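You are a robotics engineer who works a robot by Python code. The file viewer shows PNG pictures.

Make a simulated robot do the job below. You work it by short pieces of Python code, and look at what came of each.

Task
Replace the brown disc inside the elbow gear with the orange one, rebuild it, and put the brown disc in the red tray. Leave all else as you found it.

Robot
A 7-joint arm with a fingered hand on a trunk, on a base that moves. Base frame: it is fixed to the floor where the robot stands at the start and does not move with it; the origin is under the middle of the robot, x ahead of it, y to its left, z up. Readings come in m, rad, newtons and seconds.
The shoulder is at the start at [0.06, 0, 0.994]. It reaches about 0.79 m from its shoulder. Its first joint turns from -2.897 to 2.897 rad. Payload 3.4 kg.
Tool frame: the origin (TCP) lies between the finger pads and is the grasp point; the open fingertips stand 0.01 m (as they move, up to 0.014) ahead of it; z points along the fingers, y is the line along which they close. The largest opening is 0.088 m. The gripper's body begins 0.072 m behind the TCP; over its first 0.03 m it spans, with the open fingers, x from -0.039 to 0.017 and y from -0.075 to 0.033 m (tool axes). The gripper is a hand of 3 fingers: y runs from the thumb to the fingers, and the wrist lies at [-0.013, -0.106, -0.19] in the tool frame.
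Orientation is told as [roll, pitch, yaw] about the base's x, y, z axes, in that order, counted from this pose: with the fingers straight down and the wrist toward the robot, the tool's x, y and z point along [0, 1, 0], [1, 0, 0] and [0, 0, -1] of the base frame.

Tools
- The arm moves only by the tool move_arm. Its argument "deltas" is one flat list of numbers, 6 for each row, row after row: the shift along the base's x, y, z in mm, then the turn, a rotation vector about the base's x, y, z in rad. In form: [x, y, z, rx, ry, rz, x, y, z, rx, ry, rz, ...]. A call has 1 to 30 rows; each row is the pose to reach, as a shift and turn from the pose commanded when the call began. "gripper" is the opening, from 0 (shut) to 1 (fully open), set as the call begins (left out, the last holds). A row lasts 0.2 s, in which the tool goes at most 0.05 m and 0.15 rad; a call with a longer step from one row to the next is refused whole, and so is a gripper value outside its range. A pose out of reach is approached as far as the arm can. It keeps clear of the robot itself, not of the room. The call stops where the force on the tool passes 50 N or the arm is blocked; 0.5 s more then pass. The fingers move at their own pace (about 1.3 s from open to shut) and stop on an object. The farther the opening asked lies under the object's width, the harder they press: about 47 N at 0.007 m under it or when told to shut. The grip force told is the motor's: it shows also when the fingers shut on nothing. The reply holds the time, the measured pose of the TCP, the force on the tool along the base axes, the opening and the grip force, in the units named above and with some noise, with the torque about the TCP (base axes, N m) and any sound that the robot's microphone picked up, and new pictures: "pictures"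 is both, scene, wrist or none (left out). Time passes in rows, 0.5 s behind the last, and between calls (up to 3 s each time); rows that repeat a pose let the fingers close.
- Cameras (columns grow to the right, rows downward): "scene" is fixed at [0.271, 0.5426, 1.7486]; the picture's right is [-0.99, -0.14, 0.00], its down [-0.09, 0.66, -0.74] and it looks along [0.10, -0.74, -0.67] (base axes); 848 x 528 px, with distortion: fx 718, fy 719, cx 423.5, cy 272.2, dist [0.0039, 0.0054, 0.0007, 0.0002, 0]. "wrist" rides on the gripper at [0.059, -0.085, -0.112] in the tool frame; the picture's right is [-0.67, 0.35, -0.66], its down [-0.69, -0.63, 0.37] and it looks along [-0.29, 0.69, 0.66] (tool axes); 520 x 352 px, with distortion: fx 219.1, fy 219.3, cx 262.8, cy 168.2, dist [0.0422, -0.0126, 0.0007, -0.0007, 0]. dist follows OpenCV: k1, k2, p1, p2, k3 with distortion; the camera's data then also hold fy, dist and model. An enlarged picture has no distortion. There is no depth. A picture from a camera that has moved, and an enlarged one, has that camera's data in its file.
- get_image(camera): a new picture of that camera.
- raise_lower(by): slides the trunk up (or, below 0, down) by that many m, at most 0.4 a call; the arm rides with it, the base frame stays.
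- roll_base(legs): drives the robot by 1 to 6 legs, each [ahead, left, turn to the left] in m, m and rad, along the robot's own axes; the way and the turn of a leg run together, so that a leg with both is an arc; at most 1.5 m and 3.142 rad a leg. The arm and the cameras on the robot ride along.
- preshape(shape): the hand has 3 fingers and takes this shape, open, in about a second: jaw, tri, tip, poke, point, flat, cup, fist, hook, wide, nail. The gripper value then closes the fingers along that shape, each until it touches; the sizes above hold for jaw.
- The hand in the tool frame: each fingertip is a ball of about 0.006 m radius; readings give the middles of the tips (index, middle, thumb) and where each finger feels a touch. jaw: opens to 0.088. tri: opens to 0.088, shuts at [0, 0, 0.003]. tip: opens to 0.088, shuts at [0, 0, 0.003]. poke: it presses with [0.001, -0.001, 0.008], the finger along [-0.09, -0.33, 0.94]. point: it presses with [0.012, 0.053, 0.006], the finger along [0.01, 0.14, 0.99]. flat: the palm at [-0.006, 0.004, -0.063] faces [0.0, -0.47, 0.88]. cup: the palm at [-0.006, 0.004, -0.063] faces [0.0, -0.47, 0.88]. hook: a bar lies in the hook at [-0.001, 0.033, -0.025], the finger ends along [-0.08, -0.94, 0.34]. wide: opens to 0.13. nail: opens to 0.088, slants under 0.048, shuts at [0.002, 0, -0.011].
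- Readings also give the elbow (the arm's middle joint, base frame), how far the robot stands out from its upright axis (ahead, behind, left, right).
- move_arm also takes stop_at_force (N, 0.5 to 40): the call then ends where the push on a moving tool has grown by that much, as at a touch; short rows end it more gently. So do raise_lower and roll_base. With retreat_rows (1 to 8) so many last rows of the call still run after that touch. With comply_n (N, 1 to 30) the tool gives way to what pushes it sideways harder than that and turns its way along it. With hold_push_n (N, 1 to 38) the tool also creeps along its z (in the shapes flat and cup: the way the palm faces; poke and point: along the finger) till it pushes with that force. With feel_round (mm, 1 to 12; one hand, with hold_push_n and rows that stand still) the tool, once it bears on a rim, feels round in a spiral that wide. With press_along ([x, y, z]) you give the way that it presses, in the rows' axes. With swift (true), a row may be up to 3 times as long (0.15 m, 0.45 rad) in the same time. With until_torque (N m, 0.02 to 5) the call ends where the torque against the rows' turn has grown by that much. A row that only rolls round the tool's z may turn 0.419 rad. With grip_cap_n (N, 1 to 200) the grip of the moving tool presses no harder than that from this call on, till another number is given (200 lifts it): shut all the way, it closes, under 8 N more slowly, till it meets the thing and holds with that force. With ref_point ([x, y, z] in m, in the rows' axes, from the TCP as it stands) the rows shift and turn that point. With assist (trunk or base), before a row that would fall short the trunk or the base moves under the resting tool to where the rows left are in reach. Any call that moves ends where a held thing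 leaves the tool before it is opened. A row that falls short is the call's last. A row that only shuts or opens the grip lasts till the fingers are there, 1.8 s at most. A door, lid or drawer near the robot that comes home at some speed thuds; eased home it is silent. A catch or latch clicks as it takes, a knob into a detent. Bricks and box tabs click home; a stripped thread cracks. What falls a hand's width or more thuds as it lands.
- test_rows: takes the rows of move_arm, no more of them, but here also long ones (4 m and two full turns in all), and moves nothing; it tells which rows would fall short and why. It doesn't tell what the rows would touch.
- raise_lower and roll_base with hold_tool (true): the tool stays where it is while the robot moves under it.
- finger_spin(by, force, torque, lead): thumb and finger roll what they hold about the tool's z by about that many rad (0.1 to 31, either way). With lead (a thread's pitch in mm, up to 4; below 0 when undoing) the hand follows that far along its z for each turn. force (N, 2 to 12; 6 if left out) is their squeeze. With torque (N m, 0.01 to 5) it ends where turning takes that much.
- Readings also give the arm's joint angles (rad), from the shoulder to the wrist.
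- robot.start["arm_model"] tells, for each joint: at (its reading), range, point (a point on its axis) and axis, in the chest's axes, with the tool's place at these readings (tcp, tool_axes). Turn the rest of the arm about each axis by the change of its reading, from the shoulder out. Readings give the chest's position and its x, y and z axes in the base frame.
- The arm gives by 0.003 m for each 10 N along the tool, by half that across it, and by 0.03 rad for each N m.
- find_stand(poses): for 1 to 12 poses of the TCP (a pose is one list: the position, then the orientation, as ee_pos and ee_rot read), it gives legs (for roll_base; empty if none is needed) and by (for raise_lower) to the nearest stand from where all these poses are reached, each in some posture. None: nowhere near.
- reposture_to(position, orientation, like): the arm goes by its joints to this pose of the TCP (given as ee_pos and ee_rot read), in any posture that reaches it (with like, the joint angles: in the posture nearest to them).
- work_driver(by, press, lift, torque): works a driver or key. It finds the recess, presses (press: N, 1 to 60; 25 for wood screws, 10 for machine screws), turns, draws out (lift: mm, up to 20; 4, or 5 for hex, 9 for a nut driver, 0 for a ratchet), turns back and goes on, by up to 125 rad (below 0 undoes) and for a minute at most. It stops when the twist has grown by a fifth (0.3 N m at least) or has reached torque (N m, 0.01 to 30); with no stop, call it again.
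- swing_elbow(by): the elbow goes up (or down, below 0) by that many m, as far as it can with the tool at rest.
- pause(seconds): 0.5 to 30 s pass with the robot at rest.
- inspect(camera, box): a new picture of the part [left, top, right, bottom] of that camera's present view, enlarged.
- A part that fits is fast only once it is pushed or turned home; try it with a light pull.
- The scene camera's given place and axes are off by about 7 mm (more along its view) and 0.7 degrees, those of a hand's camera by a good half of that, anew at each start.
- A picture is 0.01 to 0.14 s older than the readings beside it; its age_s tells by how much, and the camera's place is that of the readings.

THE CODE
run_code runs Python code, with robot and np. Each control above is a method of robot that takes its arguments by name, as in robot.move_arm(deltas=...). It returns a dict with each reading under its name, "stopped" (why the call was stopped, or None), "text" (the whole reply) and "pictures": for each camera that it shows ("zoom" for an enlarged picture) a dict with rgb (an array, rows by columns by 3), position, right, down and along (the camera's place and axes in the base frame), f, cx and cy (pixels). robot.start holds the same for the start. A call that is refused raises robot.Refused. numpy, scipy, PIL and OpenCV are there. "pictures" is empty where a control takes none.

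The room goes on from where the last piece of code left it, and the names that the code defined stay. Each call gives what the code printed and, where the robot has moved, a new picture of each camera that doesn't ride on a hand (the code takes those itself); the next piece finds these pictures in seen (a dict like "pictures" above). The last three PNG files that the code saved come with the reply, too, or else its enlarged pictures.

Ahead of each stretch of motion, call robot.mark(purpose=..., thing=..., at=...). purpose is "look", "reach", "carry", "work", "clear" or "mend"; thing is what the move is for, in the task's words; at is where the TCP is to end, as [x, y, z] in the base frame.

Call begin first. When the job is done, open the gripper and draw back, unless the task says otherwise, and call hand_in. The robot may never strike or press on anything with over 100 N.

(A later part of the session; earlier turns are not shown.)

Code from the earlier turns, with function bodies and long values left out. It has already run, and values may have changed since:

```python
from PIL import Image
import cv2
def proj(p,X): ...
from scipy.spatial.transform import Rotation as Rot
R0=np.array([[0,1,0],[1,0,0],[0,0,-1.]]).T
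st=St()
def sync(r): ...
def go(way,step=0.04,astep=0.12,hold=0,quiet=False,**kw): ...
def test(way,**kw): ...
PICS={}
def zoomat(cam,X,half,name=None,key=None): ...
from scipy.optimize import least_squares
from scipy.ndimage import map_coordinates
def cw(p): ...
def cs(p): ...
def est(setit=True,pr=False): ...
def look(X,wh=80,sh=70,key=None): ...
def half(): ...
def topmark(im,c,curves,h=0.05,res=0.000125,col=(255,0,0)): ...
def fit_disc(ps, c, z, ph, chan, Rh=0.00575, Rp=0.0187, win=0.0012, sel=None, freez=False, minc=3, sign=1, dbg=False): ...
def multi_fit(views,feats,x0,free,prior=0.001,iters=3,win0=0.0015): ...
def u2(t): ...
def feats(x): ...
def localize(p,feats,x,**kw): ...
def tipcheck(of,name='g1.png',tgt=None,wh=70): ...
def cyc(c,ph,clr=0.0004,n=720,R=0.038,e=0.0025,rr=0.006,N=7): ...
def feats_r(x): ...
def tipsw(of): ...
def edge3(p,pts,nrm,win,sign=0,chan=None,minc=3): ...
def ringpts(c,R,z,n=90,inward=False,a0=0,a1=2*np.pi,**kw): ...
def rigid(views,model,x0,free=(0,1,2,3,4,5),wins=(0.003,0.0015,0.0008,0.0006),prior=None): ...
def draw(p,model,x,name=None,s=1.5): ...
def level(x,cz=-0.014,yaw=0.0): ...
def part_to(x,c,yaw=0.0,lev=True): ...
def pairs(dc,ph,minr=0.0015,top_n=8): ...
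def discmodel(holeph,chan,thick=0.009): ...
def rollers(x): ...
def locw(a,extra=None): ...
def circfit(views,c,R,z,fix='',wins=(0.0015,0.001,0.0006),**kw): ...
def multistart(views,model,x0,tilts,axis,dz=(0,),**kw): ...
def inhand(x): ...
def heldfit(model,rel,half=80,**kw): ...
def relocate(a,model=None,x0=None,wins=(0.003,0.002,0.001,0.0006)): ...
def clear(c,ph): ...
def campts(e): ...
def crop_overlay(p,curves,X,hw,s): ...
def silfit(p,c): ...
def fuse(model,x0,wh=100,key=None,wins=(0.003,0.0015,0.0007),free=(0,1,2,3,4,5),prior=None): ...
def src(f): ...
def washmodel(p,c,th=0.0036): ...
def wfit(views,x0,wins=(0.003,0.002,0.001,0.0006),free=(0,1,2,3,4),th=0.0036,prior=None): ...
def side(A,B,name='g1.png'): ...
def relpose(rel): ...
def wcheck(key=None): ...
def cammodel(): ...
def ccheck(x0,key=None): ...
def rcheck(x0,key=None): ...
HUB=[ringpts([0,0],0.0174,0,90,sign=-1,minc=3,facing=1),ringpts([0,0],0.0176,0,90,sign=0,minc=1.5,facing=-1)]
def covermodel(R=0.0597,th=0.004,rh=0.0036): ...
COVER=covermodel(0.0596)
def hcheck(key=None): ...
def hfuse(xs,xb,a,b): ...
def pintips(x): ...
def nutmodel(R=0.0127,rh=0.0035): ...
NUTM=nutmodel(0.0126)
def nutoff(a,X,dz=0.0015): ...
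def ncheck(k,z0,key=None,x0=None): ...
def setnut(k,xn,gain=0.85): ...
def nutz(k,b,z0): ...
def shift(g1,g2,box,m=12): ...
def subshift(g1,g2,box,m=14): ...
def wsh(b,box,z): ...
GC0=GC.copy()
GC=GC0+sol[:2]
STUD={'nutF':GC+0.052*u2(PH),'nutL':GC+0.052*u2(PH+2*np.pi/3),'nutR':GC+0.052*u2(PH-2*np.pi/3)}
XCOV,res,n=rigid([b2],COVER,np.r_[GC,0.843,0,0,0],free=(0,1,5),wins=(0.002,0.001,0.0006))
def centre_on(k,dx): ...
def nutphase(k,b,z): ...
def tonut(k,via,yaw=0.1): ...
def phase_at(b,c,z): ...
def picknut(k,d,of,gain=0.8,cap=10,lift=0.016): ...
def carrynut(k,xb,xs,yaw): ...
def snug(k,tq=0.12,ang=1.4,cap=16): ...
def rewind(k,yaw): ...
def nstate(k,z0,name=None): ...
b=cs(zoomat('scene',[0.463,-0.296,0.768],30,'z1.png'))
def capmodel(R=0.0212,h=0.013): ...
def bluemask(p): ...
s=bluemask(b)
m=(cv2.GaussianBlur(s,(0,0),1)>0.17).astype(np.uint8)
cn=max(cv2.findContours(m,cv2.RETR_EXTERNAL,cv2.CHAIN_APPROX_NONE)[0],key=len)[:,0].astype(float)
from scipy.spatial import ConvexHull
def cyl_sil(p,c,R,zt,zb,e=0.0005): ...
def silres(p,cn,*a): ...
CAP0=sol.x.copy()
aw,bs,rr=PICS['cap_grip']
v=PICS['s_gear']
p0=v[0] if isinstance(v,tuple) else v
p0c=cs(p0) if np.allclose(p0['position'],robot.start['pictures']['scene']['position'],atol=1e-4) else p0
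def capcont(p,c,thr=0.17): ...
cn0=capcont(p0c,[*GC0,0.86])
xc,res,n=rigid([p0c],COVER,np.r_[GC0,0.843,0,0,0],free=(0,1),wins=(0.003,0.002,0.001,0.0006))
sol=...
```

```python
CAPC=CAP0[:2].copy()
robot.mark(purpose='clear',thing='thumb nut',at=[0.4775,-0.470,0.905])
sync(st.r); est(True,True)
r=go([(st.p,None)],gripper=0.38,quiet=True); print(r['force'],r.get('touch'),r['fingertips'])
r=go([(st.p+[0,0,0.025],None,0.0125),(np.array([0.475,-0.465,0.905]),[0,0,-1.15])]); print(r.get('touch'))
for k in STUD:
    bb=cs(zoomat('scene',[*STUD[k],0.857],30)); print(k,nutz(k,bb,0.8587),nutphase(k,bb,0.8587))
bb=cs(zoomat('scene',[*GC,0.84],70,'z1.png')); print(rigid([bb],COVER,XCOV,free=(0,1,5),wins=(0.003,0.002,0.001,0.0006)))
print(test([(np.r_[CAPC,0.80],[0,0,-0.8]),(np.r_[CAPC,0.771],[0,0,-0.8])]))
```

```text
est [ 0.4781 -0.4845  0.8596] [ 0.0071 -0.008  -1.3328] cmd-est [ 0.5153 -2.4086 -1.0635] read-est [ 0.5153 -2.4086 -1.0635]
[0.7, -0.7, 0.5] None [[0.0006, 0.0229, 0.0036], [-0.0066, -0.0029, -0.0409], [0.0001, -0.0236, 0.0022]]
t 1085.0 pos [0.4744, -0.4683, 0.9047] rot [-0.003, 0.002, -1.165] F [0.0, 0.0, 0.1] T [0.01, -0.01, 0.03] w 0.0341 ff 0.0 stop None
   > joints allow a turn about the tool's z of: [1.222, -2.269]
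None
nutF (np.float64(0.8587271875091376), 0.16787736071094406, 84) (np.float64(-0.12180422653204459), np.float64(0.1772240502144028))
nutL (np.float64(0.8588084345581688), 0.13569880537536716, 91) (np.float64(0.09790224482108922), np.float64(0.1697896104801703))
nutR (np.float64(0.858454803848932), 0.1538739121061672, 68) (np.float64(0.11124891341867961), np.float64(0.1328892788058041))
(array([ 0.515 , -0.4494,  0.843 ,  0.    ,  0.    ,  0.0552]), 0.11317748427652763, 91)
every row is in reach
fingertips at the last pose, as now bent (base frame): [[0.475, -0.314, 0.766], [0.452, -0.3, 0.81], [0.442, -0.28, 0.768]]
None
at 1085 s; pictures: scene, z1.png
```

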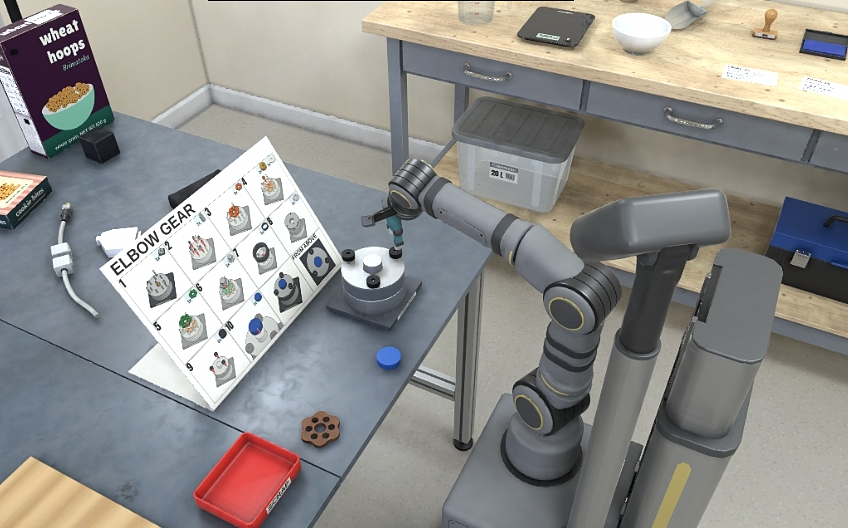

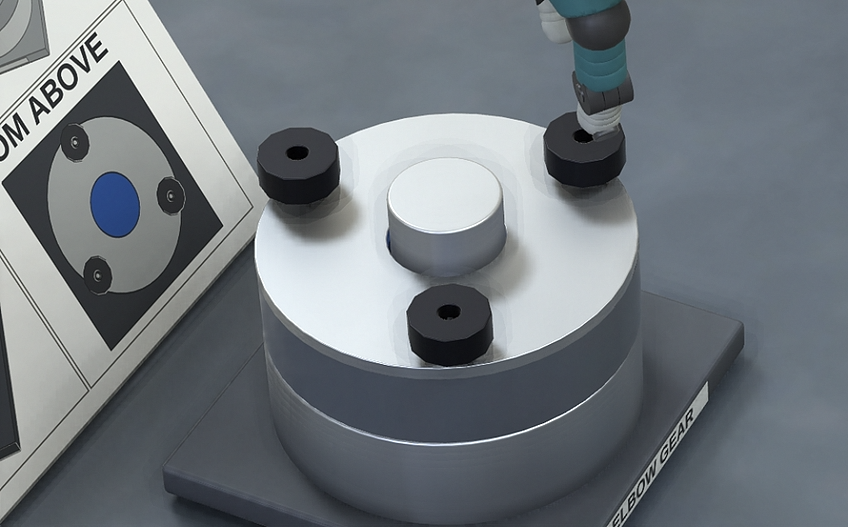

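```python
robot.mark(purpose='reach',thing='blue cap',at=[*CAPC,0.7715])
r=robot.preshape(shape='jaw'); st.r=r
r=go([(np.array([0.465,-0.345,0.895]),[0,0,-0.88]),(np.array([0.461,-0.303,0.85]),[0,0,-0.8]),(np.r_[CAPC,0.797],[0,0,-0.8],0.025)],gripper=0.68)
print(r['fingertips']); est(False,True)
a,b=look(np.r_[CAPC,0.775],90,60,'cap2_pre')
cn=capcont(a,[*CAPC,0.77]); 
def capfit(p,x0,free=(0,1,2),thr=0.17,name=None,seed=None):
    """silhouette fit; x=(top centre xyz, rx, ry); drops contour points hidden by the hand"""
    x=np.array(x0,float); free=list(free)
    cn=capcont(p,x[:3]-[0,0,0.004] if seed is None else seed,thr)
    def E(x):
        t=np.linspace(0,2*np.pi,180,endpoint=False); U=np.stack([np.cos(t),np.sin(t),0*t],1); R,h,e=CAP0[2],CAP0[3],0.0005
        P=np.vstack([(R-e)*U,[0,0,-e]+R*U,[0,0,-h]+(R-e)*U,[0,0,-h+e]+R*U]); P=Rot.from_rotvec([x[3],x[4],0]).apply(P)+x[:3]
        return ConvexHull(proj(p,P)).equations
    def res(y,c):
        xx=x.copy(); xx[free]=y; e=E(xx); return (c@e[:,:2].T+e[:,2]).max(1)+0.5
    ppm=p['f']/np.dot(x[:3]-p['position'],p['along'])/1000
    hh,ww=p['rgb'].shape[:2]; cn=cn[(cn[:,0]>1)&(cn[:,1]>1)&(cn[:,0]<ww-2)&(cn[:,1]<hh-2)]
    for w in (4,2,1,0.5,0.4):
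        d=res(x[free],cn); c=cn[d>-w*ppm]
        sol=least_squares(lambda y:res(y+x[free],c),np.zeros(len(free)),jac=lambda y:np.stack([(res(y+x[free]+h_*e_,c)-res(y+x[free]-h_*e_,c))/(2*h_) for e_,h_ in zip(np.eye(len(free)),np.array([2e-5]*3+[1e-3]*2)[free])],1),x_scale=np.array([1e-3]*3+[0.02]*2)[free],loss='cauchy',f_scale=0.15*ppm)
        x[free]+=sol.x
    if name:
        I=p['rgb'].copy()
        for q in c.astype(int): I[q[1],q[0]]=(255,255,0)
        Image.fromarray(I).save(name)
    return x,float(np.median(np.abs(sol.fun))/ppm),len(c)
print(capfit(a,[*CAPC,0.7739,0,0],name='z1.png'))
```

```text
t 1088.6 pos [0.4587, -0.2983, 0.7949] rot [-0.003, 0.002, -0.811] F [-0.3, 1.4, 0.3] T [-0.01, 0.0, -0.02] w 0.0592 ff 0.0 stop None
   > joints allow a turn about the tool's z of: [2.094, 0.0]
[[0.0053, 0.0363, 0.0047], [-0.009, 0.0356, 0.0032], [-0.0004, -0.0353, 0.0025]]
  est [ 0.4583 -0.2967  0.7956] [-0.001   0.0042 -0.8098] cmd-est [1.6247 1.0847 1.3929] read-est [ 0.409  -1.618  -0.7071]
(array([ 0.4601, -0.2937,  0.7755,  0.    ,  0.    ]), 0.07343460172460105, 431)
at 1089 s; pictures: scene, look.png, z1.png
```

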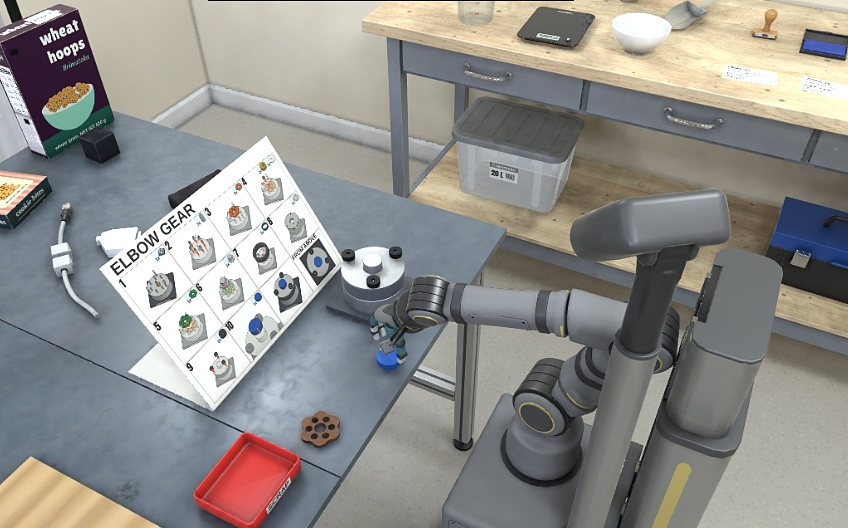

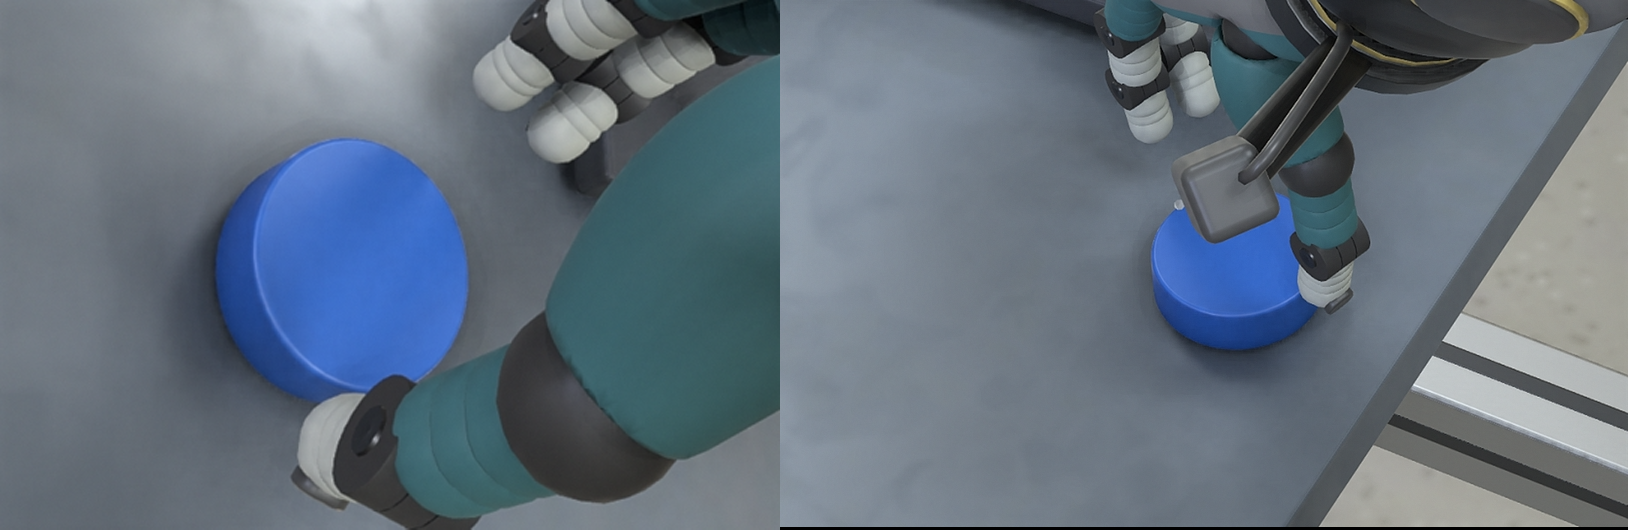

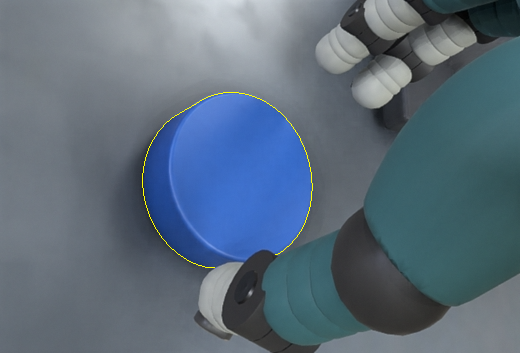

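```python
print(st.r['joint angles'],st.r['elbow'])
print([ (j['range']) for j in robot.start['arm_model']['joints']] if 'joints' in robot.start['arm_model'] else robot.start['arm_model'])
test([(np.r_[CAPC,0.772],[0,0,-0.8]),(np.r_[CAPC,0.80],[0,0,-0.8]),(np.array([0.47,-0.33,0.885]),[0,0,-0.8]),(np.r_[GC,0.89],[0,0,-0.8]),(np.r_[GC,0.86],[0,0,-0.8])])
print(PICS['cap_down'][2]['joint angles'],PICS['cap_grip'][2]['joint angles'])
```

```text
[0.12, -0.6, 0.354, 2.323, -0.26, 0.901, 0.815] [0.0707, -0.1783, 1.0091]
{'at': [0.79727, -0.42324, -0.87703, 2.00591, 0.32533, 1.4591, -1.66627], 'range': [[-2.86234, 2.86234], [-1.46608, 2.05949], [-2.56563, 2.56563], [0.03491, 2.56563], [-2.86234, 2.86234], [-2.00713, 2.00713], [-3.00197, 3.00197]], 'point': [[0.061, -0.0002, -0.1532], [0.0611, -0.0003, 0.0003], [0.0388, 0.0227, 0.0715], [-0.0182, 0.0435, 0.2468], [-0.03, -0.0595, 0.2644], [-0.0318, -0.2684, 0.2334], [0.0102, -0.2684, 0.1775]], 'axis': [[-0.0011, 0.0003, -1.0], [0.7155, 0.6986, -0.0006], [-0.2859, 0.2936, 0.9122], [0.9476, -0.0549, 0.3147], [-0.0087, -0.9892, -0.1464], [0.7958, -0.0955, 0.598], [0.6008, 0.0003, -0.7994]], 'slides': [False, False, False, False, False, False, False], 'tcp': [0.0738, -0.2557, 0.0435], 'tool_axes': [[-0.0001, 1.0, 0.0003], [1.0, 0.0001, -0.0013], [-0.0013, 0.0003, -1.0]]}
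every row is in reach
fingertips at the last pose, as now bent (base frame): [[0.543, -0.474, 0.855], [0.533, -0.483, 0.856], [0.49, -0.425, 0.857]]
[0.393, -0.651, 0.572, 2.384, -0.051, 0.784, 0.663] [0.609, -0.218, 0.382, 1.843, -0.096, 0.871, 0.291]
at 1089 s; pictures: scene
```

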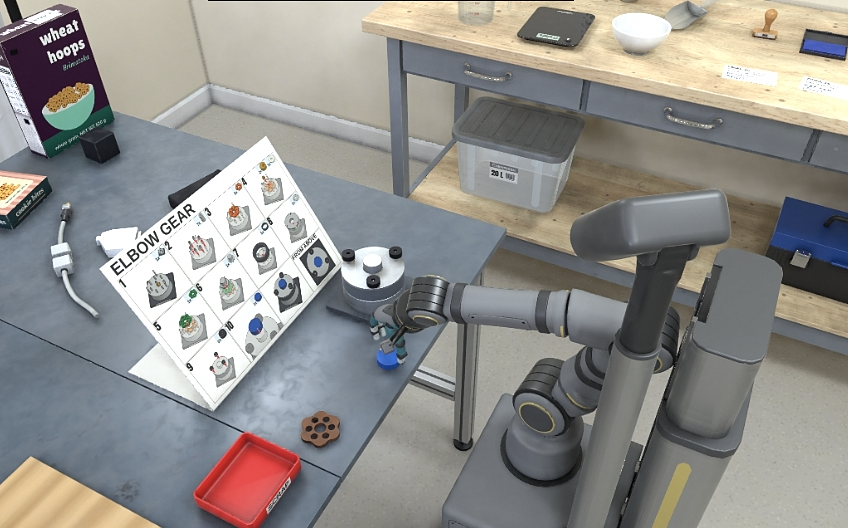

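```python
xc=capfit(a,[*CAPC,0.7739,0,0])[0]; est(True)
tgt=np.r_[xc[:2]+0.001*np.array([0.717,0.697]),xc[2]-0.002]
r=go([(np.r_[tgt[:2],tgt[2]+0.012],[0,0,-0.8],0.012),(tgt,[0,0,-0.8],0.006)],stop_at_force=5); print(r['fingertips'],r.get('touch'))
t,Q=est(False,True)
a,b=look(np.r_[CAPC,0.772],90,60,'cap2_at')
xc=capfit(a,xc)[0]; print(xc, 'cap-TCP in tool', np.round((Q.as_matrix()@R0).T@(xc[:3]-t)*1000,1))
```

```text
t 1090.2 pos [0.4618, -0.2927, 0.7745] rot [-0.004, 0.004, -0.804] F [0.0, 1.2, -1.0] T [0.04, -0.01, 0.0] w 0.0592 ff 0.2 stop None
   > joints allow a turn about the tool's z of: [2.094, 0.0]
[[0.0053, 0.0363, 0.0047], [-0.009, 0.0356, 0.0032], [-0.0004, -0.0353, 0.0025]] None
  est [ 0.4607 -0.2918  0.7741] [-0.0032  0.0018 -0.8012] cmd-est [ 0.1442 -1.1617 -0.6751] read-est [ 1.1234 -0.8981  0.3669]
[ 0.4595 -0.2933  0.7765  0.      0.    ] cap-TCP in tool [-1.9  0.2 -2.4]
at 1090 s; pictures: scene, look.png
```

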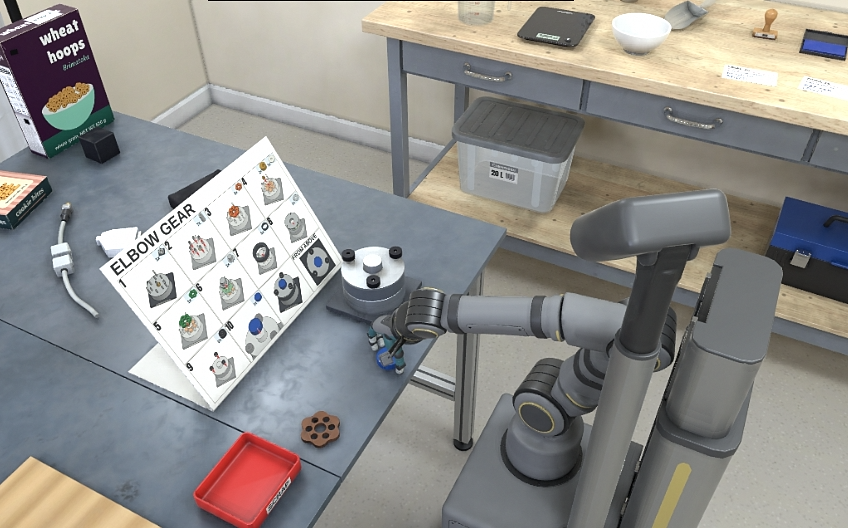

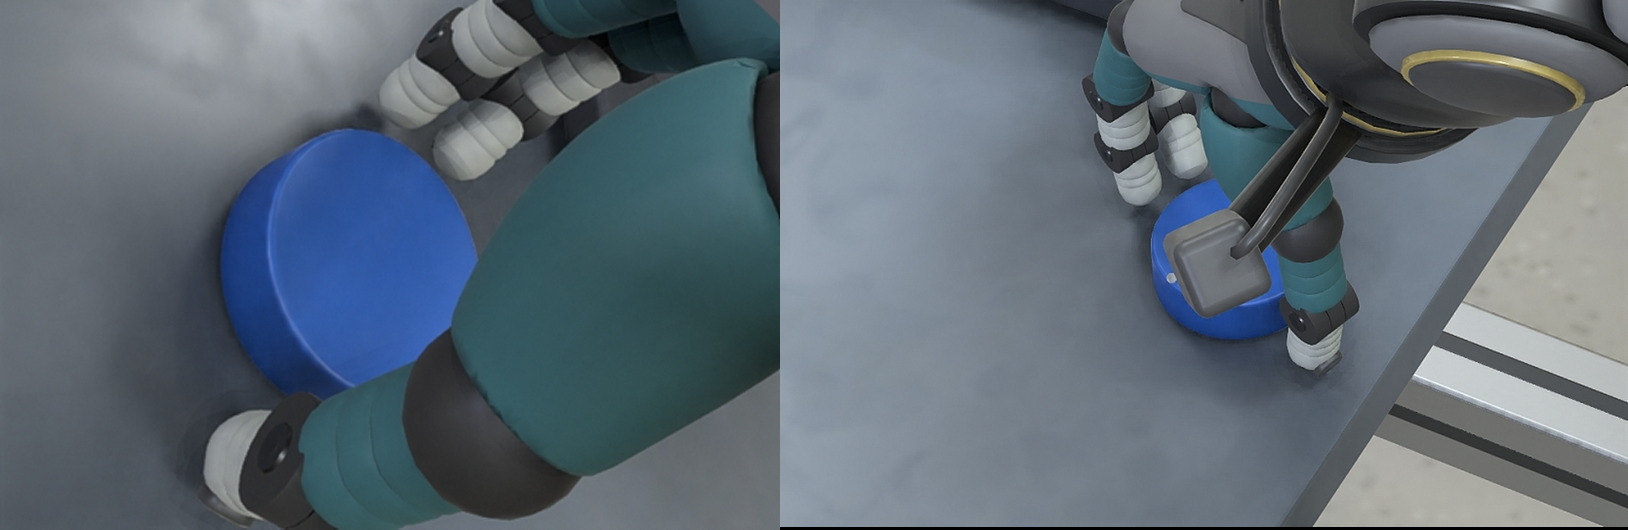

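```python
r=go([(st.p,None)],gripper=0.0,grip_cap_n=16,hold=2); print(r['fingertips'])
a,b=look(np.r_[CAPC,0.772],90,60,'cap2_grip')
t,Q=est(False,True)
xg=capfit(a,xc)[0]; print(xg,'cap-TCP in tool', np.round((Q.as_matrix()@R0).T@(xg[:3]-t)*1000,1)); print(capfit(a,xg,free=(0,1,2,3,4)))
```

```text
t 1092.1 pos [0.4619, -0.2927, 0.7746] rot [-0.004, 0.004, -0.804] F [0.5, 0.3, -0.5] T [-0.03, 0.0, 0.0] w 0.0371 ff 11.3 stop None
   > mean force: [-0.06, -0.11, 0.01]
   > touch: [[0.0037, 0.0203, 0.0032], [-0.0089, 0.0208, 0.0031], [-0.0001, -0.0222, 0.002]]
   > joints allow a turn about the tool's z of: [2.094, 0.0]
[[0.0046, 0.0241, 0.0031], [-0.0098, 0.0253, 0.0024], [0.0013, -0.0267, 0.0014]]
  est [ 0.4608 -0.2918  0.7742] [-0.0029  0.0018 -0.801 ] cmd-est [ 0.0074 -1.1849 -0.7593] read-est [ 1.0865 -0.9213  0.3826]
[ 0.4578 -0.293   0.7764  0.      0.    ] cap-TCP in tool [-3.1 -1.2 -2.1]
(array([ 0.4555, -0.2763,  0.8019,  0.0102,  0.4887]), 2.357374590939913, 1035)
at 1092 s; pictures: scene, look.png
```

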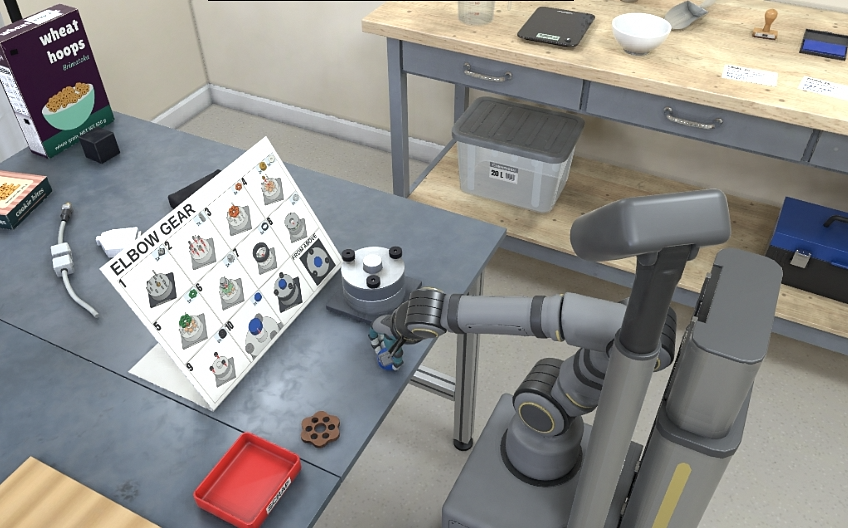

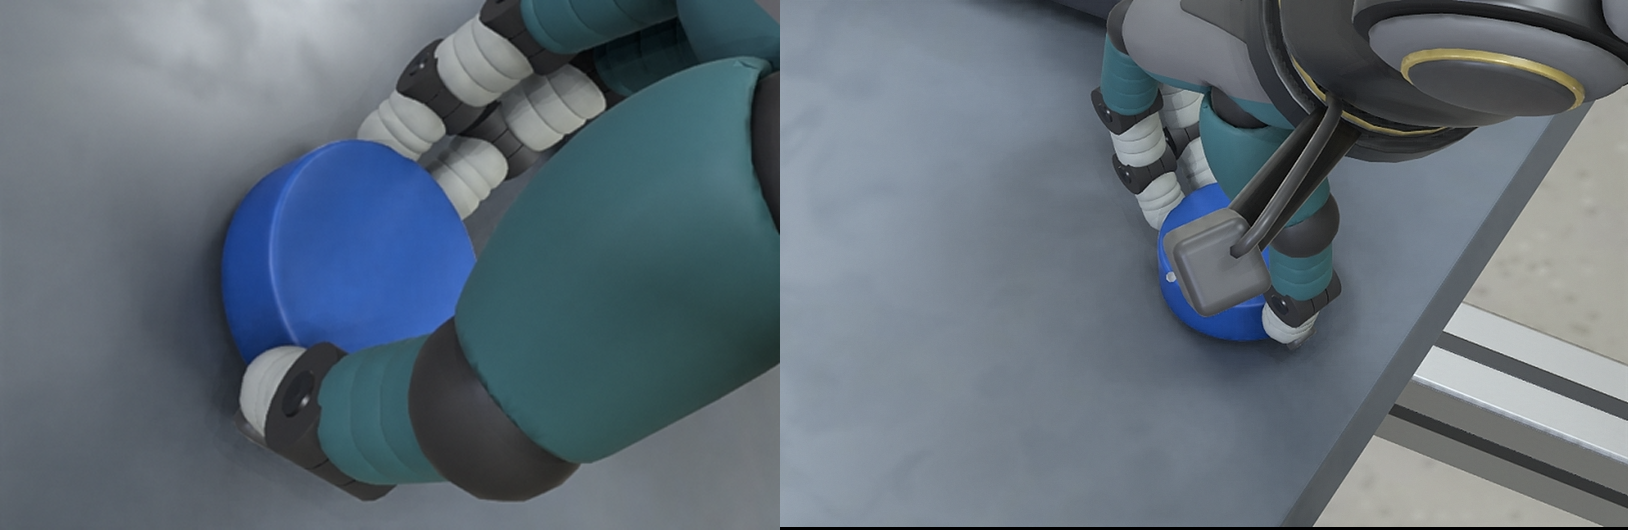

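```python
HUBC=np.array([0.5148,-0.4493])
robot.mark(purpose='carry',thing='blue cap',at=[*HUBC,0.863])
offc=xg[:3]-t
p1=st.p.copy()
r=go([(p1+[0,0,0.015],None,0.0075),(np.array([0.466,-0.305,0.86]),None,0.035),(np.array([0.480,-0.345,0.893]),None,0.035),(np.array([0.510,-0.425,0.893]),None,0.035),(np.r_[HUBC-offc[:2],0.884],None,0.015)]); print(r['fingertips'])
t,Q=est(False,True)
a,b=look(np.r_[HUBC,0.868],100,50,'cap2_over')
x1,res,n=capfit(a,np.r_[t+offc,0,0],name='z1.png'); print(x1,res,n,'cap-TCP in tool', np.round((Q.as_matrix()@R0).T@(x1[:3]-t)*1000,1))
print('scene',capfit(b,x1,free=(0,1),name='z2.png',seed=x1[:3]+[0.012,0.012,-0.007]))
```

```text
t 1095.0 pos [0.518, -0.4483, 0.8815] rot [-0.002, 0.004, -0.802] F [-0.7, -0.2, -0.6] T [0.01, 0.01, -0.02] w 0.0358 ff 11.1 stop None
   > touch: [[0.004, 0.0199, 0.0032], [-0.0088, 0.0207, 0.0031], [0.0011, -0.0229, 0.0015]]
   > joints allow a turn about the tool's z of: [1.571, -2.094]
[[0.0049, 0.0226, 0.0022], [-0.0092, 0.0251, 0.0027], [0.0002, -0.0259, 0.0012]]
  est [ 0.519  -0.4484  0.8834] [-0.0018  0.0034 -0.8016] cmd-est [-1.1728  0.3214  0.5863] read-est [-1.0212  0.0699 -1.9137]
[ 0.5152 -0.4484  0.8867  0.      0.    ] 15.159299629706721 990 cap-TCP in tool [-2.8 -2.6 -3.3]
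scene (array([ 0.514 , -0.4475,  0.8867,  0.    ,  0.    ]), 2.4541555076507615, 604)
at 1095 s; pictures: scene, look.png, z1.png, z2.png
```

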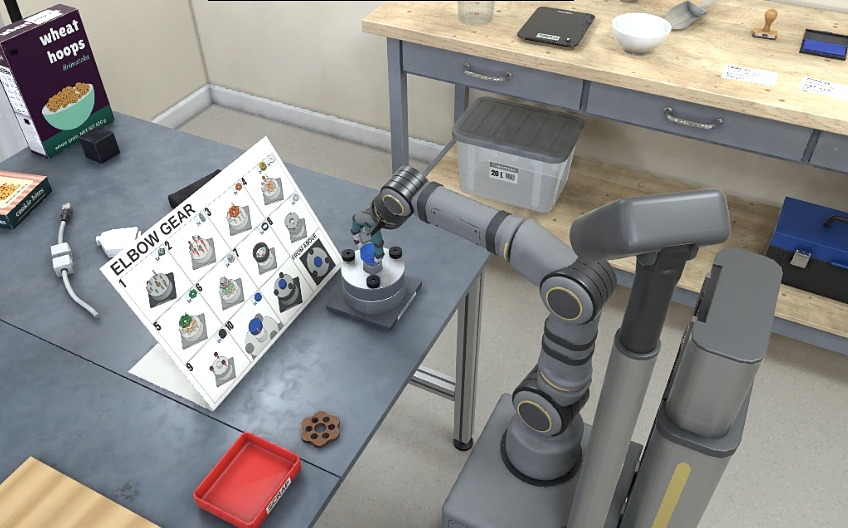

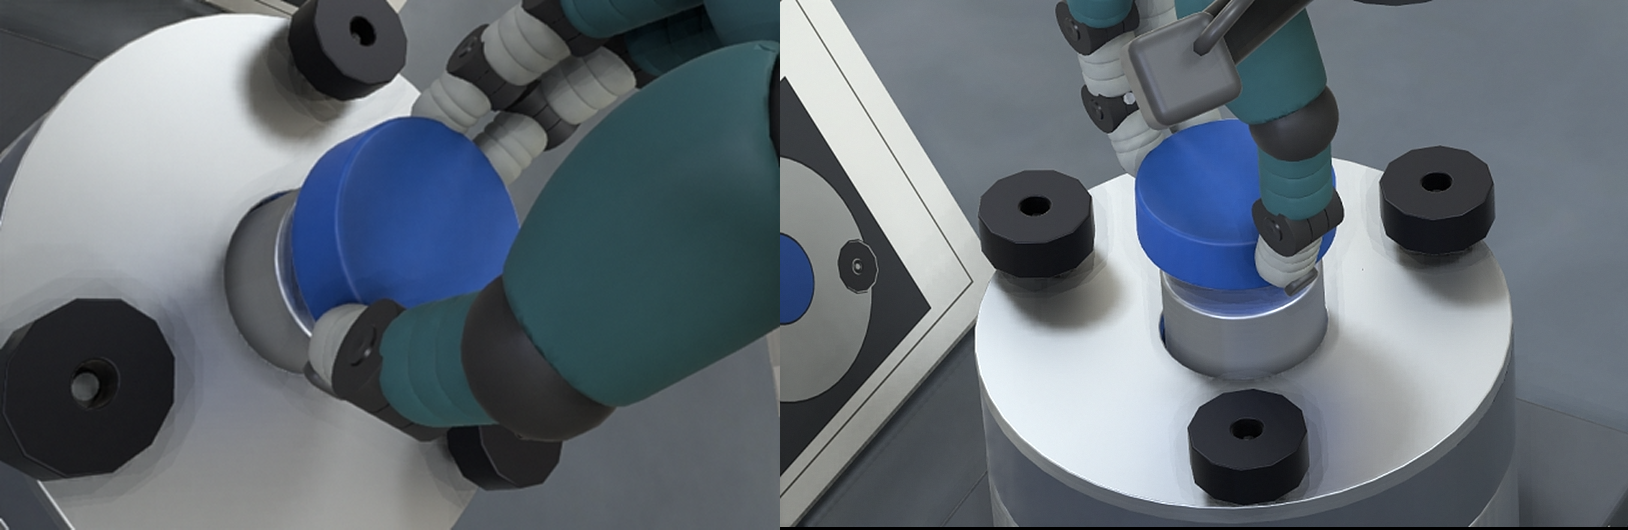

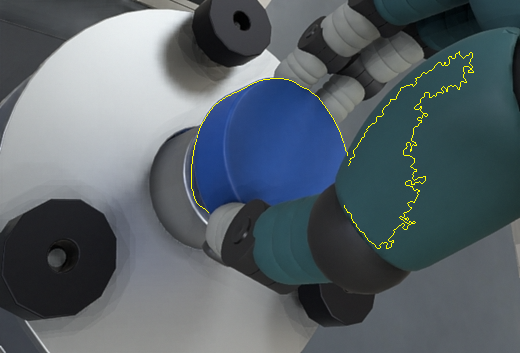

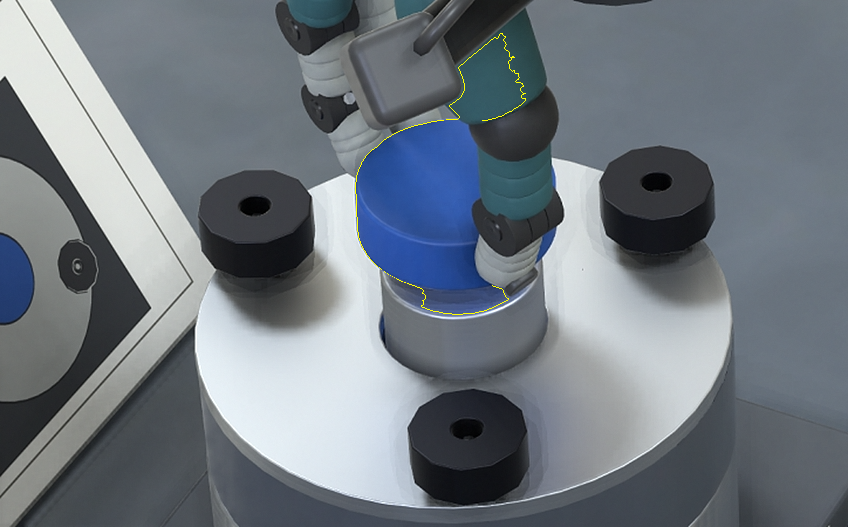

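```python
def bluemask(p):
    I=p['rgb'].astype(float); return (I[...,2]-np.maximum(I[...,0],I[...,1]))/(I.sum(2)+1)
for nm,p,pts in (('w',a,[(280,150),(210,150),(186,170),(420,120),(160,190)]),('s',b,[(420,170),(420,265),(460,303),(510,70),(700,100)])):
    s=bluemask(p); print(nm,[round(s[v,u],3) for u,v in pts])
def capedge(p,x,win,lo=0.17):
    """subpixel points on the cap's outline, by the blue ratio along the model outline's normals"""
    s=cv2.GaussianBlur(bluemask(p),(0,0),0.7); H=caphull(p,x); P=H.points[H.vertices]
    P=np.vstack([P,P[:1]]); L=np.r_[0,np.cumsum(np.linalg.norm(np.diff(P,axis=0),axis=1))]; q=np.linspace(0,L[-1],200,endpoint=False)
    C=np.stack([np.interp(q,L,P[:,0]),np.interp(q,L,P[:,1])],1); T=np.roll(C,-1,0)-np.roll(C,1,0); T/=np.linalg.norm(T,axis=1)[:,None]; N=np.stack([T[:,1],-T[:,0]],1)
    N*=np.sign(np.sum(N*(C-C.mean(0)),1))[:,None]
    ppm=p['f']/np.dot(x[:3]-p['position'],p['along']); rs=np.linspace(-win*ppm-2,win*ppm+2,61)
    U=C[:,None]+rs[None,:,None]*N[:,None]; v=map_coordinates(s,[U[...,1].ravel(),U[...,0].ravel()],order=3,mode='nearest').reshape(len(C),-1)
    d=-np.gradient(v,axis=1); i=d.argmax(1); ar=np.arange(len(C))
    ok=(i>3)&(i<57)&(v[:,0]>lo)&(v[:,0]-v[:,-1]>0.07)
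    return U[ar,i][ok],ppm/1000
def caphull(p,x,R=None,h=None):
    t=np.linspace(0,2*np.pi,180,endpoint=False); U=np.stack([np.cos(t),np.sin(t),0*t],1); R=CR if R is None else R; h=CH if h is None else h; e=0.0006
    P=np.vstack([(R-e)*U,[0,0,-e]+R*U,[0,0,-h]+(R-e)*U,[0,0,-h+e]+R*U]); P=Rot.from_rotvec([x[3],x[4],0]).apply(P)+x[:3]
    return ConvexHull(proj(p,P))
def capfit2(views,x0,free=(0,1,2),wins=(0.003,0.0015,0.0008,0.0005),name=None,pt=0.03):
    x=np.r_[np.array(x0,float)[:5],CR,CH]; free=list(free); hs=np.array([2e-5]*3+[1e-3]*2+[2e-5]*2)[free]; sc=np.array([1e-3]*3+[0.02]*2+[1e-3]*2)[free]
    for w in wins:
        D=[(p,*capedge(p,x,w)) for p in views]
        def res(y):
            xx=x.copy(); xx[free]+=y; out=[]
            for p,c,ppm in D:
                e=caphull(p,xx,xx[5],xx[6]).equations; out.append((c@e[:,:2].T+e[:,2]).max(1)/ppm)
            return np.r_[np.concatenate(out),0.15*xx[3:5]/pt]
        sol=least_squares(res,np.zeros(len(free)),jac=lambda y:np.stack([(res(y+h_*e_)-res(y-h_*e_))/(2*h_) for e_,h_ in zip(np.eye(len(free)),hs)],1),x_scale=sc,loss='cauchy',f_scale=0.12)
        x[free]+=sol.x
    if name:
        ims=[]
        for p,c,ppm in D:
            I=p['rgb'].copy(); H=caphull(p,x,x[5],x[6]); cv2.polylines(I,[np.round(H.points[H.vertices]*16).astype(np.int32)],True,(255,0,0),1,cv2.LINE_AA,4)
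            for q in np.round(c).astype(int): I[q[1],q[0]]=(255,255,0)
            ims.append(cv2.resize(I,(int(I.shape[1]*528/I.shape[0]),528)))
        Image.fromarray(np.hstack(ims)).save(name)
    return x,round(float(np.median(np.abs(sol.fun))),3),[len(d[1]) for d in D]
CR,CH=0.0217,0.0138
# calibrate radius/height on the seated start picture and the table view
print('seated',capfit2([p0c],[0.5143,-0.4475,0.865,0,0],free=(0,2,5,6)))
print('table',capfit2([PICS['cap2_pre'][0]],[0.4601,-0.2937,0.7755,0,0],free=(0,1,2,6)))
q,of,res,n=relocate(a,COVER,XCOV); print('of',of,res,n)
print(capfit2([q,b],x1+np.r_[of,0,0],free=(0,1,2),name='z1.png'))
print(capfit2([q,b],x1+np.r_[of,0,0],free=(0,1,2,3,4),name='z2.png'))
```

```text
w [np.float64(0.25), np.float64(0.292), np.float64(0.056), np.float64(0.025), np.float64(0.012)]
s [np.float64(0.252), np.float64(0.297), np.float64(0.162), np.float64(0.023), np.float64(0.028)]
seated (array([ 0.5143, -0.4475,  0.865 ,  0.    ,  0.    ,  0.0217,  0.0137]), 0.032, [200])
table (array([ 0.4602, -0.2937,  0.7757,  0.    ,  0.    ,  0.0217,  0.0142]), 0.052, [182])
of [-0.0011 -0.001  -0.0012] 0.10203483124238133 23
(array([ 0.5151, -0.4514,  0.8834,  0.    ,  0.    ,  0.0217,  0.0138]), 0.105, [116, 123])
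(array([ 0.515 , -0.4513,  0.8836,  0.0278, -0.0213,  0.0217,  0.0138]), 0.034, [117, 124])
at 1095 s; pictures: z1.png, z2.png
```

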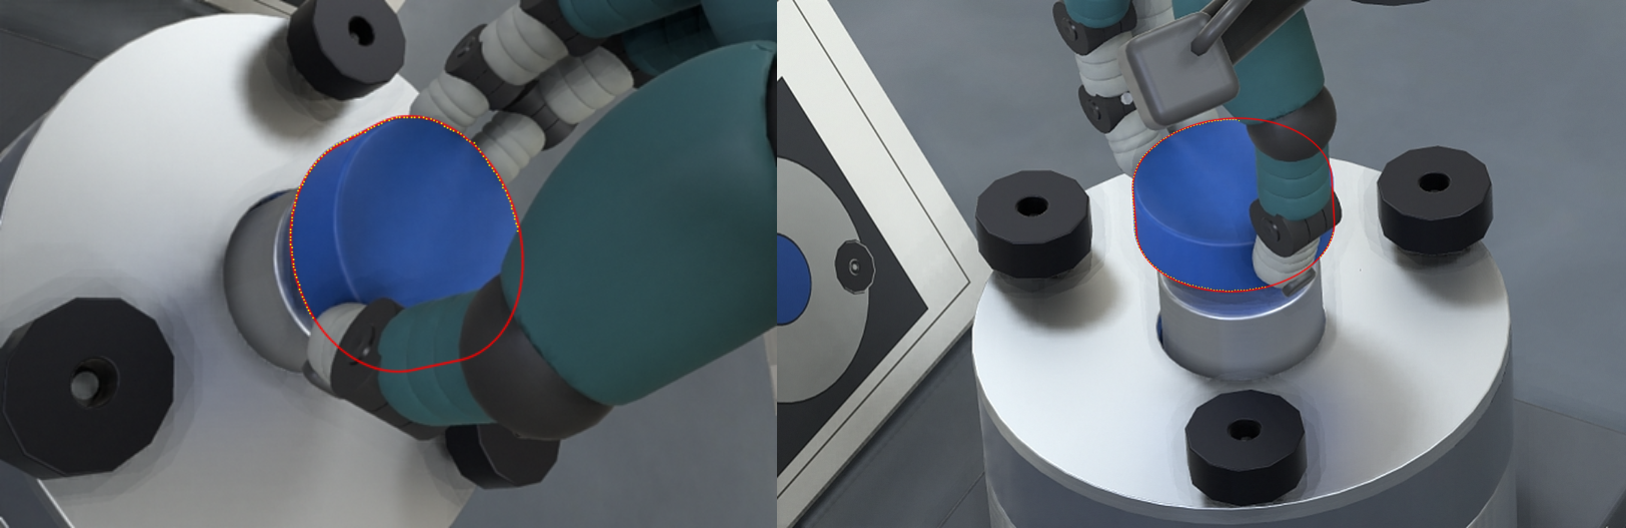

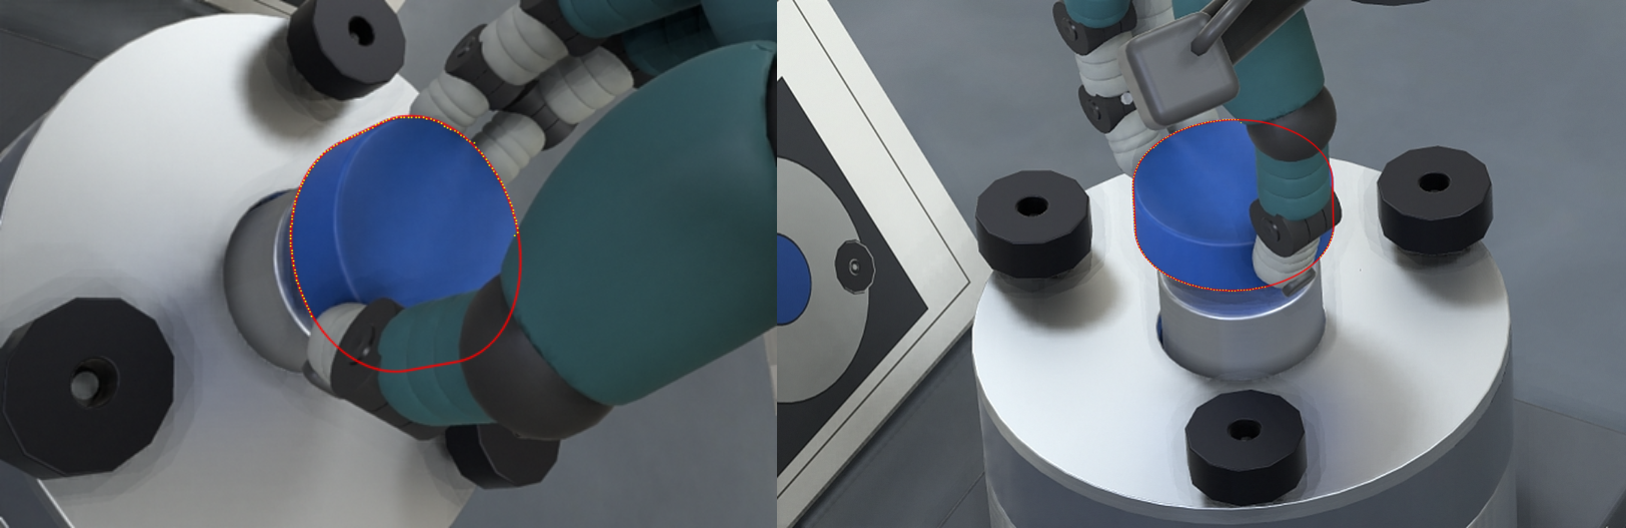

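```python
xh,res,n=rigid([bb],HUB,np.r_[HUBC,0.8602,0,0,0],free=(0,1),wins=(0.002,0.001,0.0006)); print('hub (free view)',xh,res,n)
xcv,res,n=rigid([bb],COVER[:2],XCOV,free=(0,1),wins=(0.002,0.001,0.0006)); print('cover',xcv,res,n)
print('hub now',rigid([b],HUB[:1],xh,free=(0,1),wins=(0.001,0.0006)))
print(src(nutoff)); print([(np.round(np.linalg.norm(m[0][:,:2],axis=1).mean(),4), m[0][0,2], m[2]) for m in NUTM])
aw=cw(zoomat('wrist',np.r_[HUBC,0.85],170))
nx={k:rigid([bb],NUTM,np.r_[STUD[k],0.8587,0,0,0],free=(0,1),wins=(0.001,0.0006))[0] for k in STUD}; print(nx)
def shift(model,x): return [(m[0]+x[:3]-xcv[:3],m[1],m[2]) for m in model]
FULL=[ringpts([0,0],0.0596,0,180,sign=-1,minc=2,facing=-1),ringpts([0,0],0.0596,0,180,sign=-1,minc=2,facing=1)]+sum([shift(NUTM,nx[k]) for k in ('nutF','nutL')],[])+shift(HUB[:1],xh)
X0=np.r_[xcv[:3],0,0,0]
for p in (a,aw):
    q,of,res,n=relocate(p,FULL,X0); print(of,res,n)
draw(q,FULL,X0,'z1.png',2.2);
```

```text
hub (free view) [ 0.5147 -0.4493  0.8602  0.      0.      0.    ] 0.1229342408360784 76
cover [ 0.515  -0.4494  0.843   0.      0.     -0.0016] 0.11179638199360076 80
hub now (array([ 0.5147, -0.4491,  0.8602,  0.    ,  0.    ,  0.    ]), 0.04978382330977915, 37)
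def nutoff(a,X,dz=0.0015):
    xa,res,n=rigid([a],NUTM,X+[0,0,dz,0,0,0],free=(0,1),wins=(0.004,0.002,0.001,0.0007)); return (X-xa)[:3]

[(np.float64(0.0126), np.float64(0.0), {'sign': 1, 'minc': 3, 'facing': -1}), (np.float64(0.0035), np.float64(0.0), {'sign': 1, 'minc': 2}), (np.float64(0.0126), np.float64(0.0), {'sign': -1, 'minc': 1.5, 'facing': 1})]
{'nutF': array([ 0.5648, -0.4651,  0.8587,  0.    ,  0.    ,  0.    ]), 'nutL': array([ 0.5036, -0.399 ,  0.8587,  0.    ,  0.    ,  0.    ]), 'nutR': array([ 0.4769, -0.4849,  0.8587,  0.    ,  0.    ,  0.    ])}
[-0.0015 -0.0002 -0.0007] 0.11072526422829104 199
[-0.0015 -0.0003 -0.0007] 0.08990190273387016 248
at 1095 s; pictures: z1.png
```

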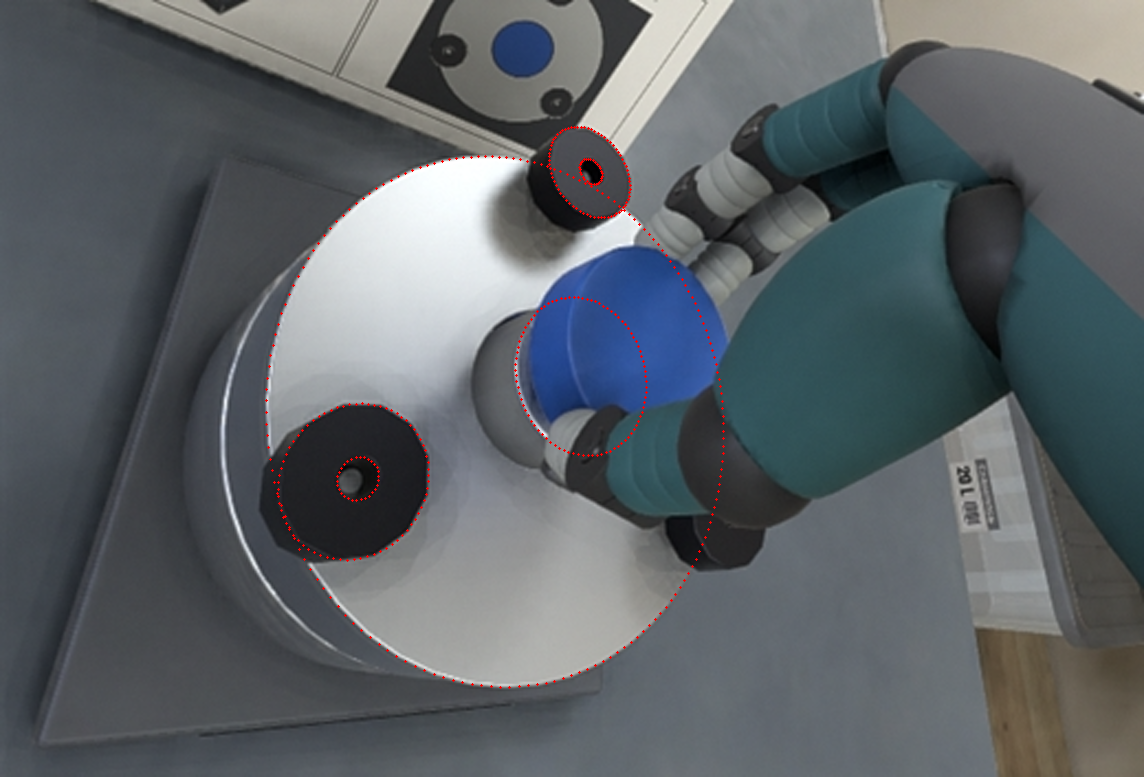

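```python
HUBC=np.array([0.5147,-0.4492])
def capstate(x0,name='z1.png',key=None):
    a,b=look(np.r_[HUBC,0.862],110,50,key)
    q,of,res,n=relocate(a,FULL,X0)
    x,r_,n_=capfit2([q,b],x0,free=(0,1,2,3,4),name=name)
    bot=x[:3]+Rot.from_rotvec([x[3],x[4],0]).apply([0,0,-CH])
    print('of',np.round(of*1000,1),'cap top',np.round(x[:5],4),'res',r_,n_,'| mouth - hub (mm)',np.round((bot-np.r_[HUBC,0.8602])*1000,2))
    return np.r_[x[:5],0],of
x,of=capstate([0.515,-0.4513,0.8836,0.02,-0.02])
print(capfit2([relocate(a,FULL,X0)[0]],x,free=(0,1,2,3,4)), capfit2([b],x,free=(0,1,3,4)))
t,Q=half()
p,R=part_to(x+np.r_[-of,0,0,0]+np.r_[st.p-t,0,0,0],np.r_[HUBC,0.8602+CH+0.0025]-of+(st.p-t)*0)
print(p,R.as_euler('xyz'),p-st.p)
```

```text
of [-1.5 -0.2 -0.7] cap top [ 0.5147 -0.4503  0.8844  0.0309 -0.0186] res 0.086 [117, 124] | mouth - hub (mm) [ 0.29 -0.7  10.38]
(array([ 0.5148, -0.4511,  0.883 ,  0.0082, -0.0277,  0.0217,  0.0138]), 0.036, [118]) (array([ 0.5148, -0.4504,  0.8844,  0.0314, -0.023 ,  0.0217,  0.0138]), 0.032, [124])
  est [ 0.519  -0.4484  0.8834] [-0.0018  0.0034 -0.8016] cmd-est [-1.1728  0.3214  0.5863] read-est [-1.0212  0.0699 -1.9137]
[ 0.519  -0.4473  0.8754] [-0.0358 -0.0075 -0.8007] [ 0.0005  0.0009 -0.0083]
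at 1095 s; pictures: look.png, z1.png
```

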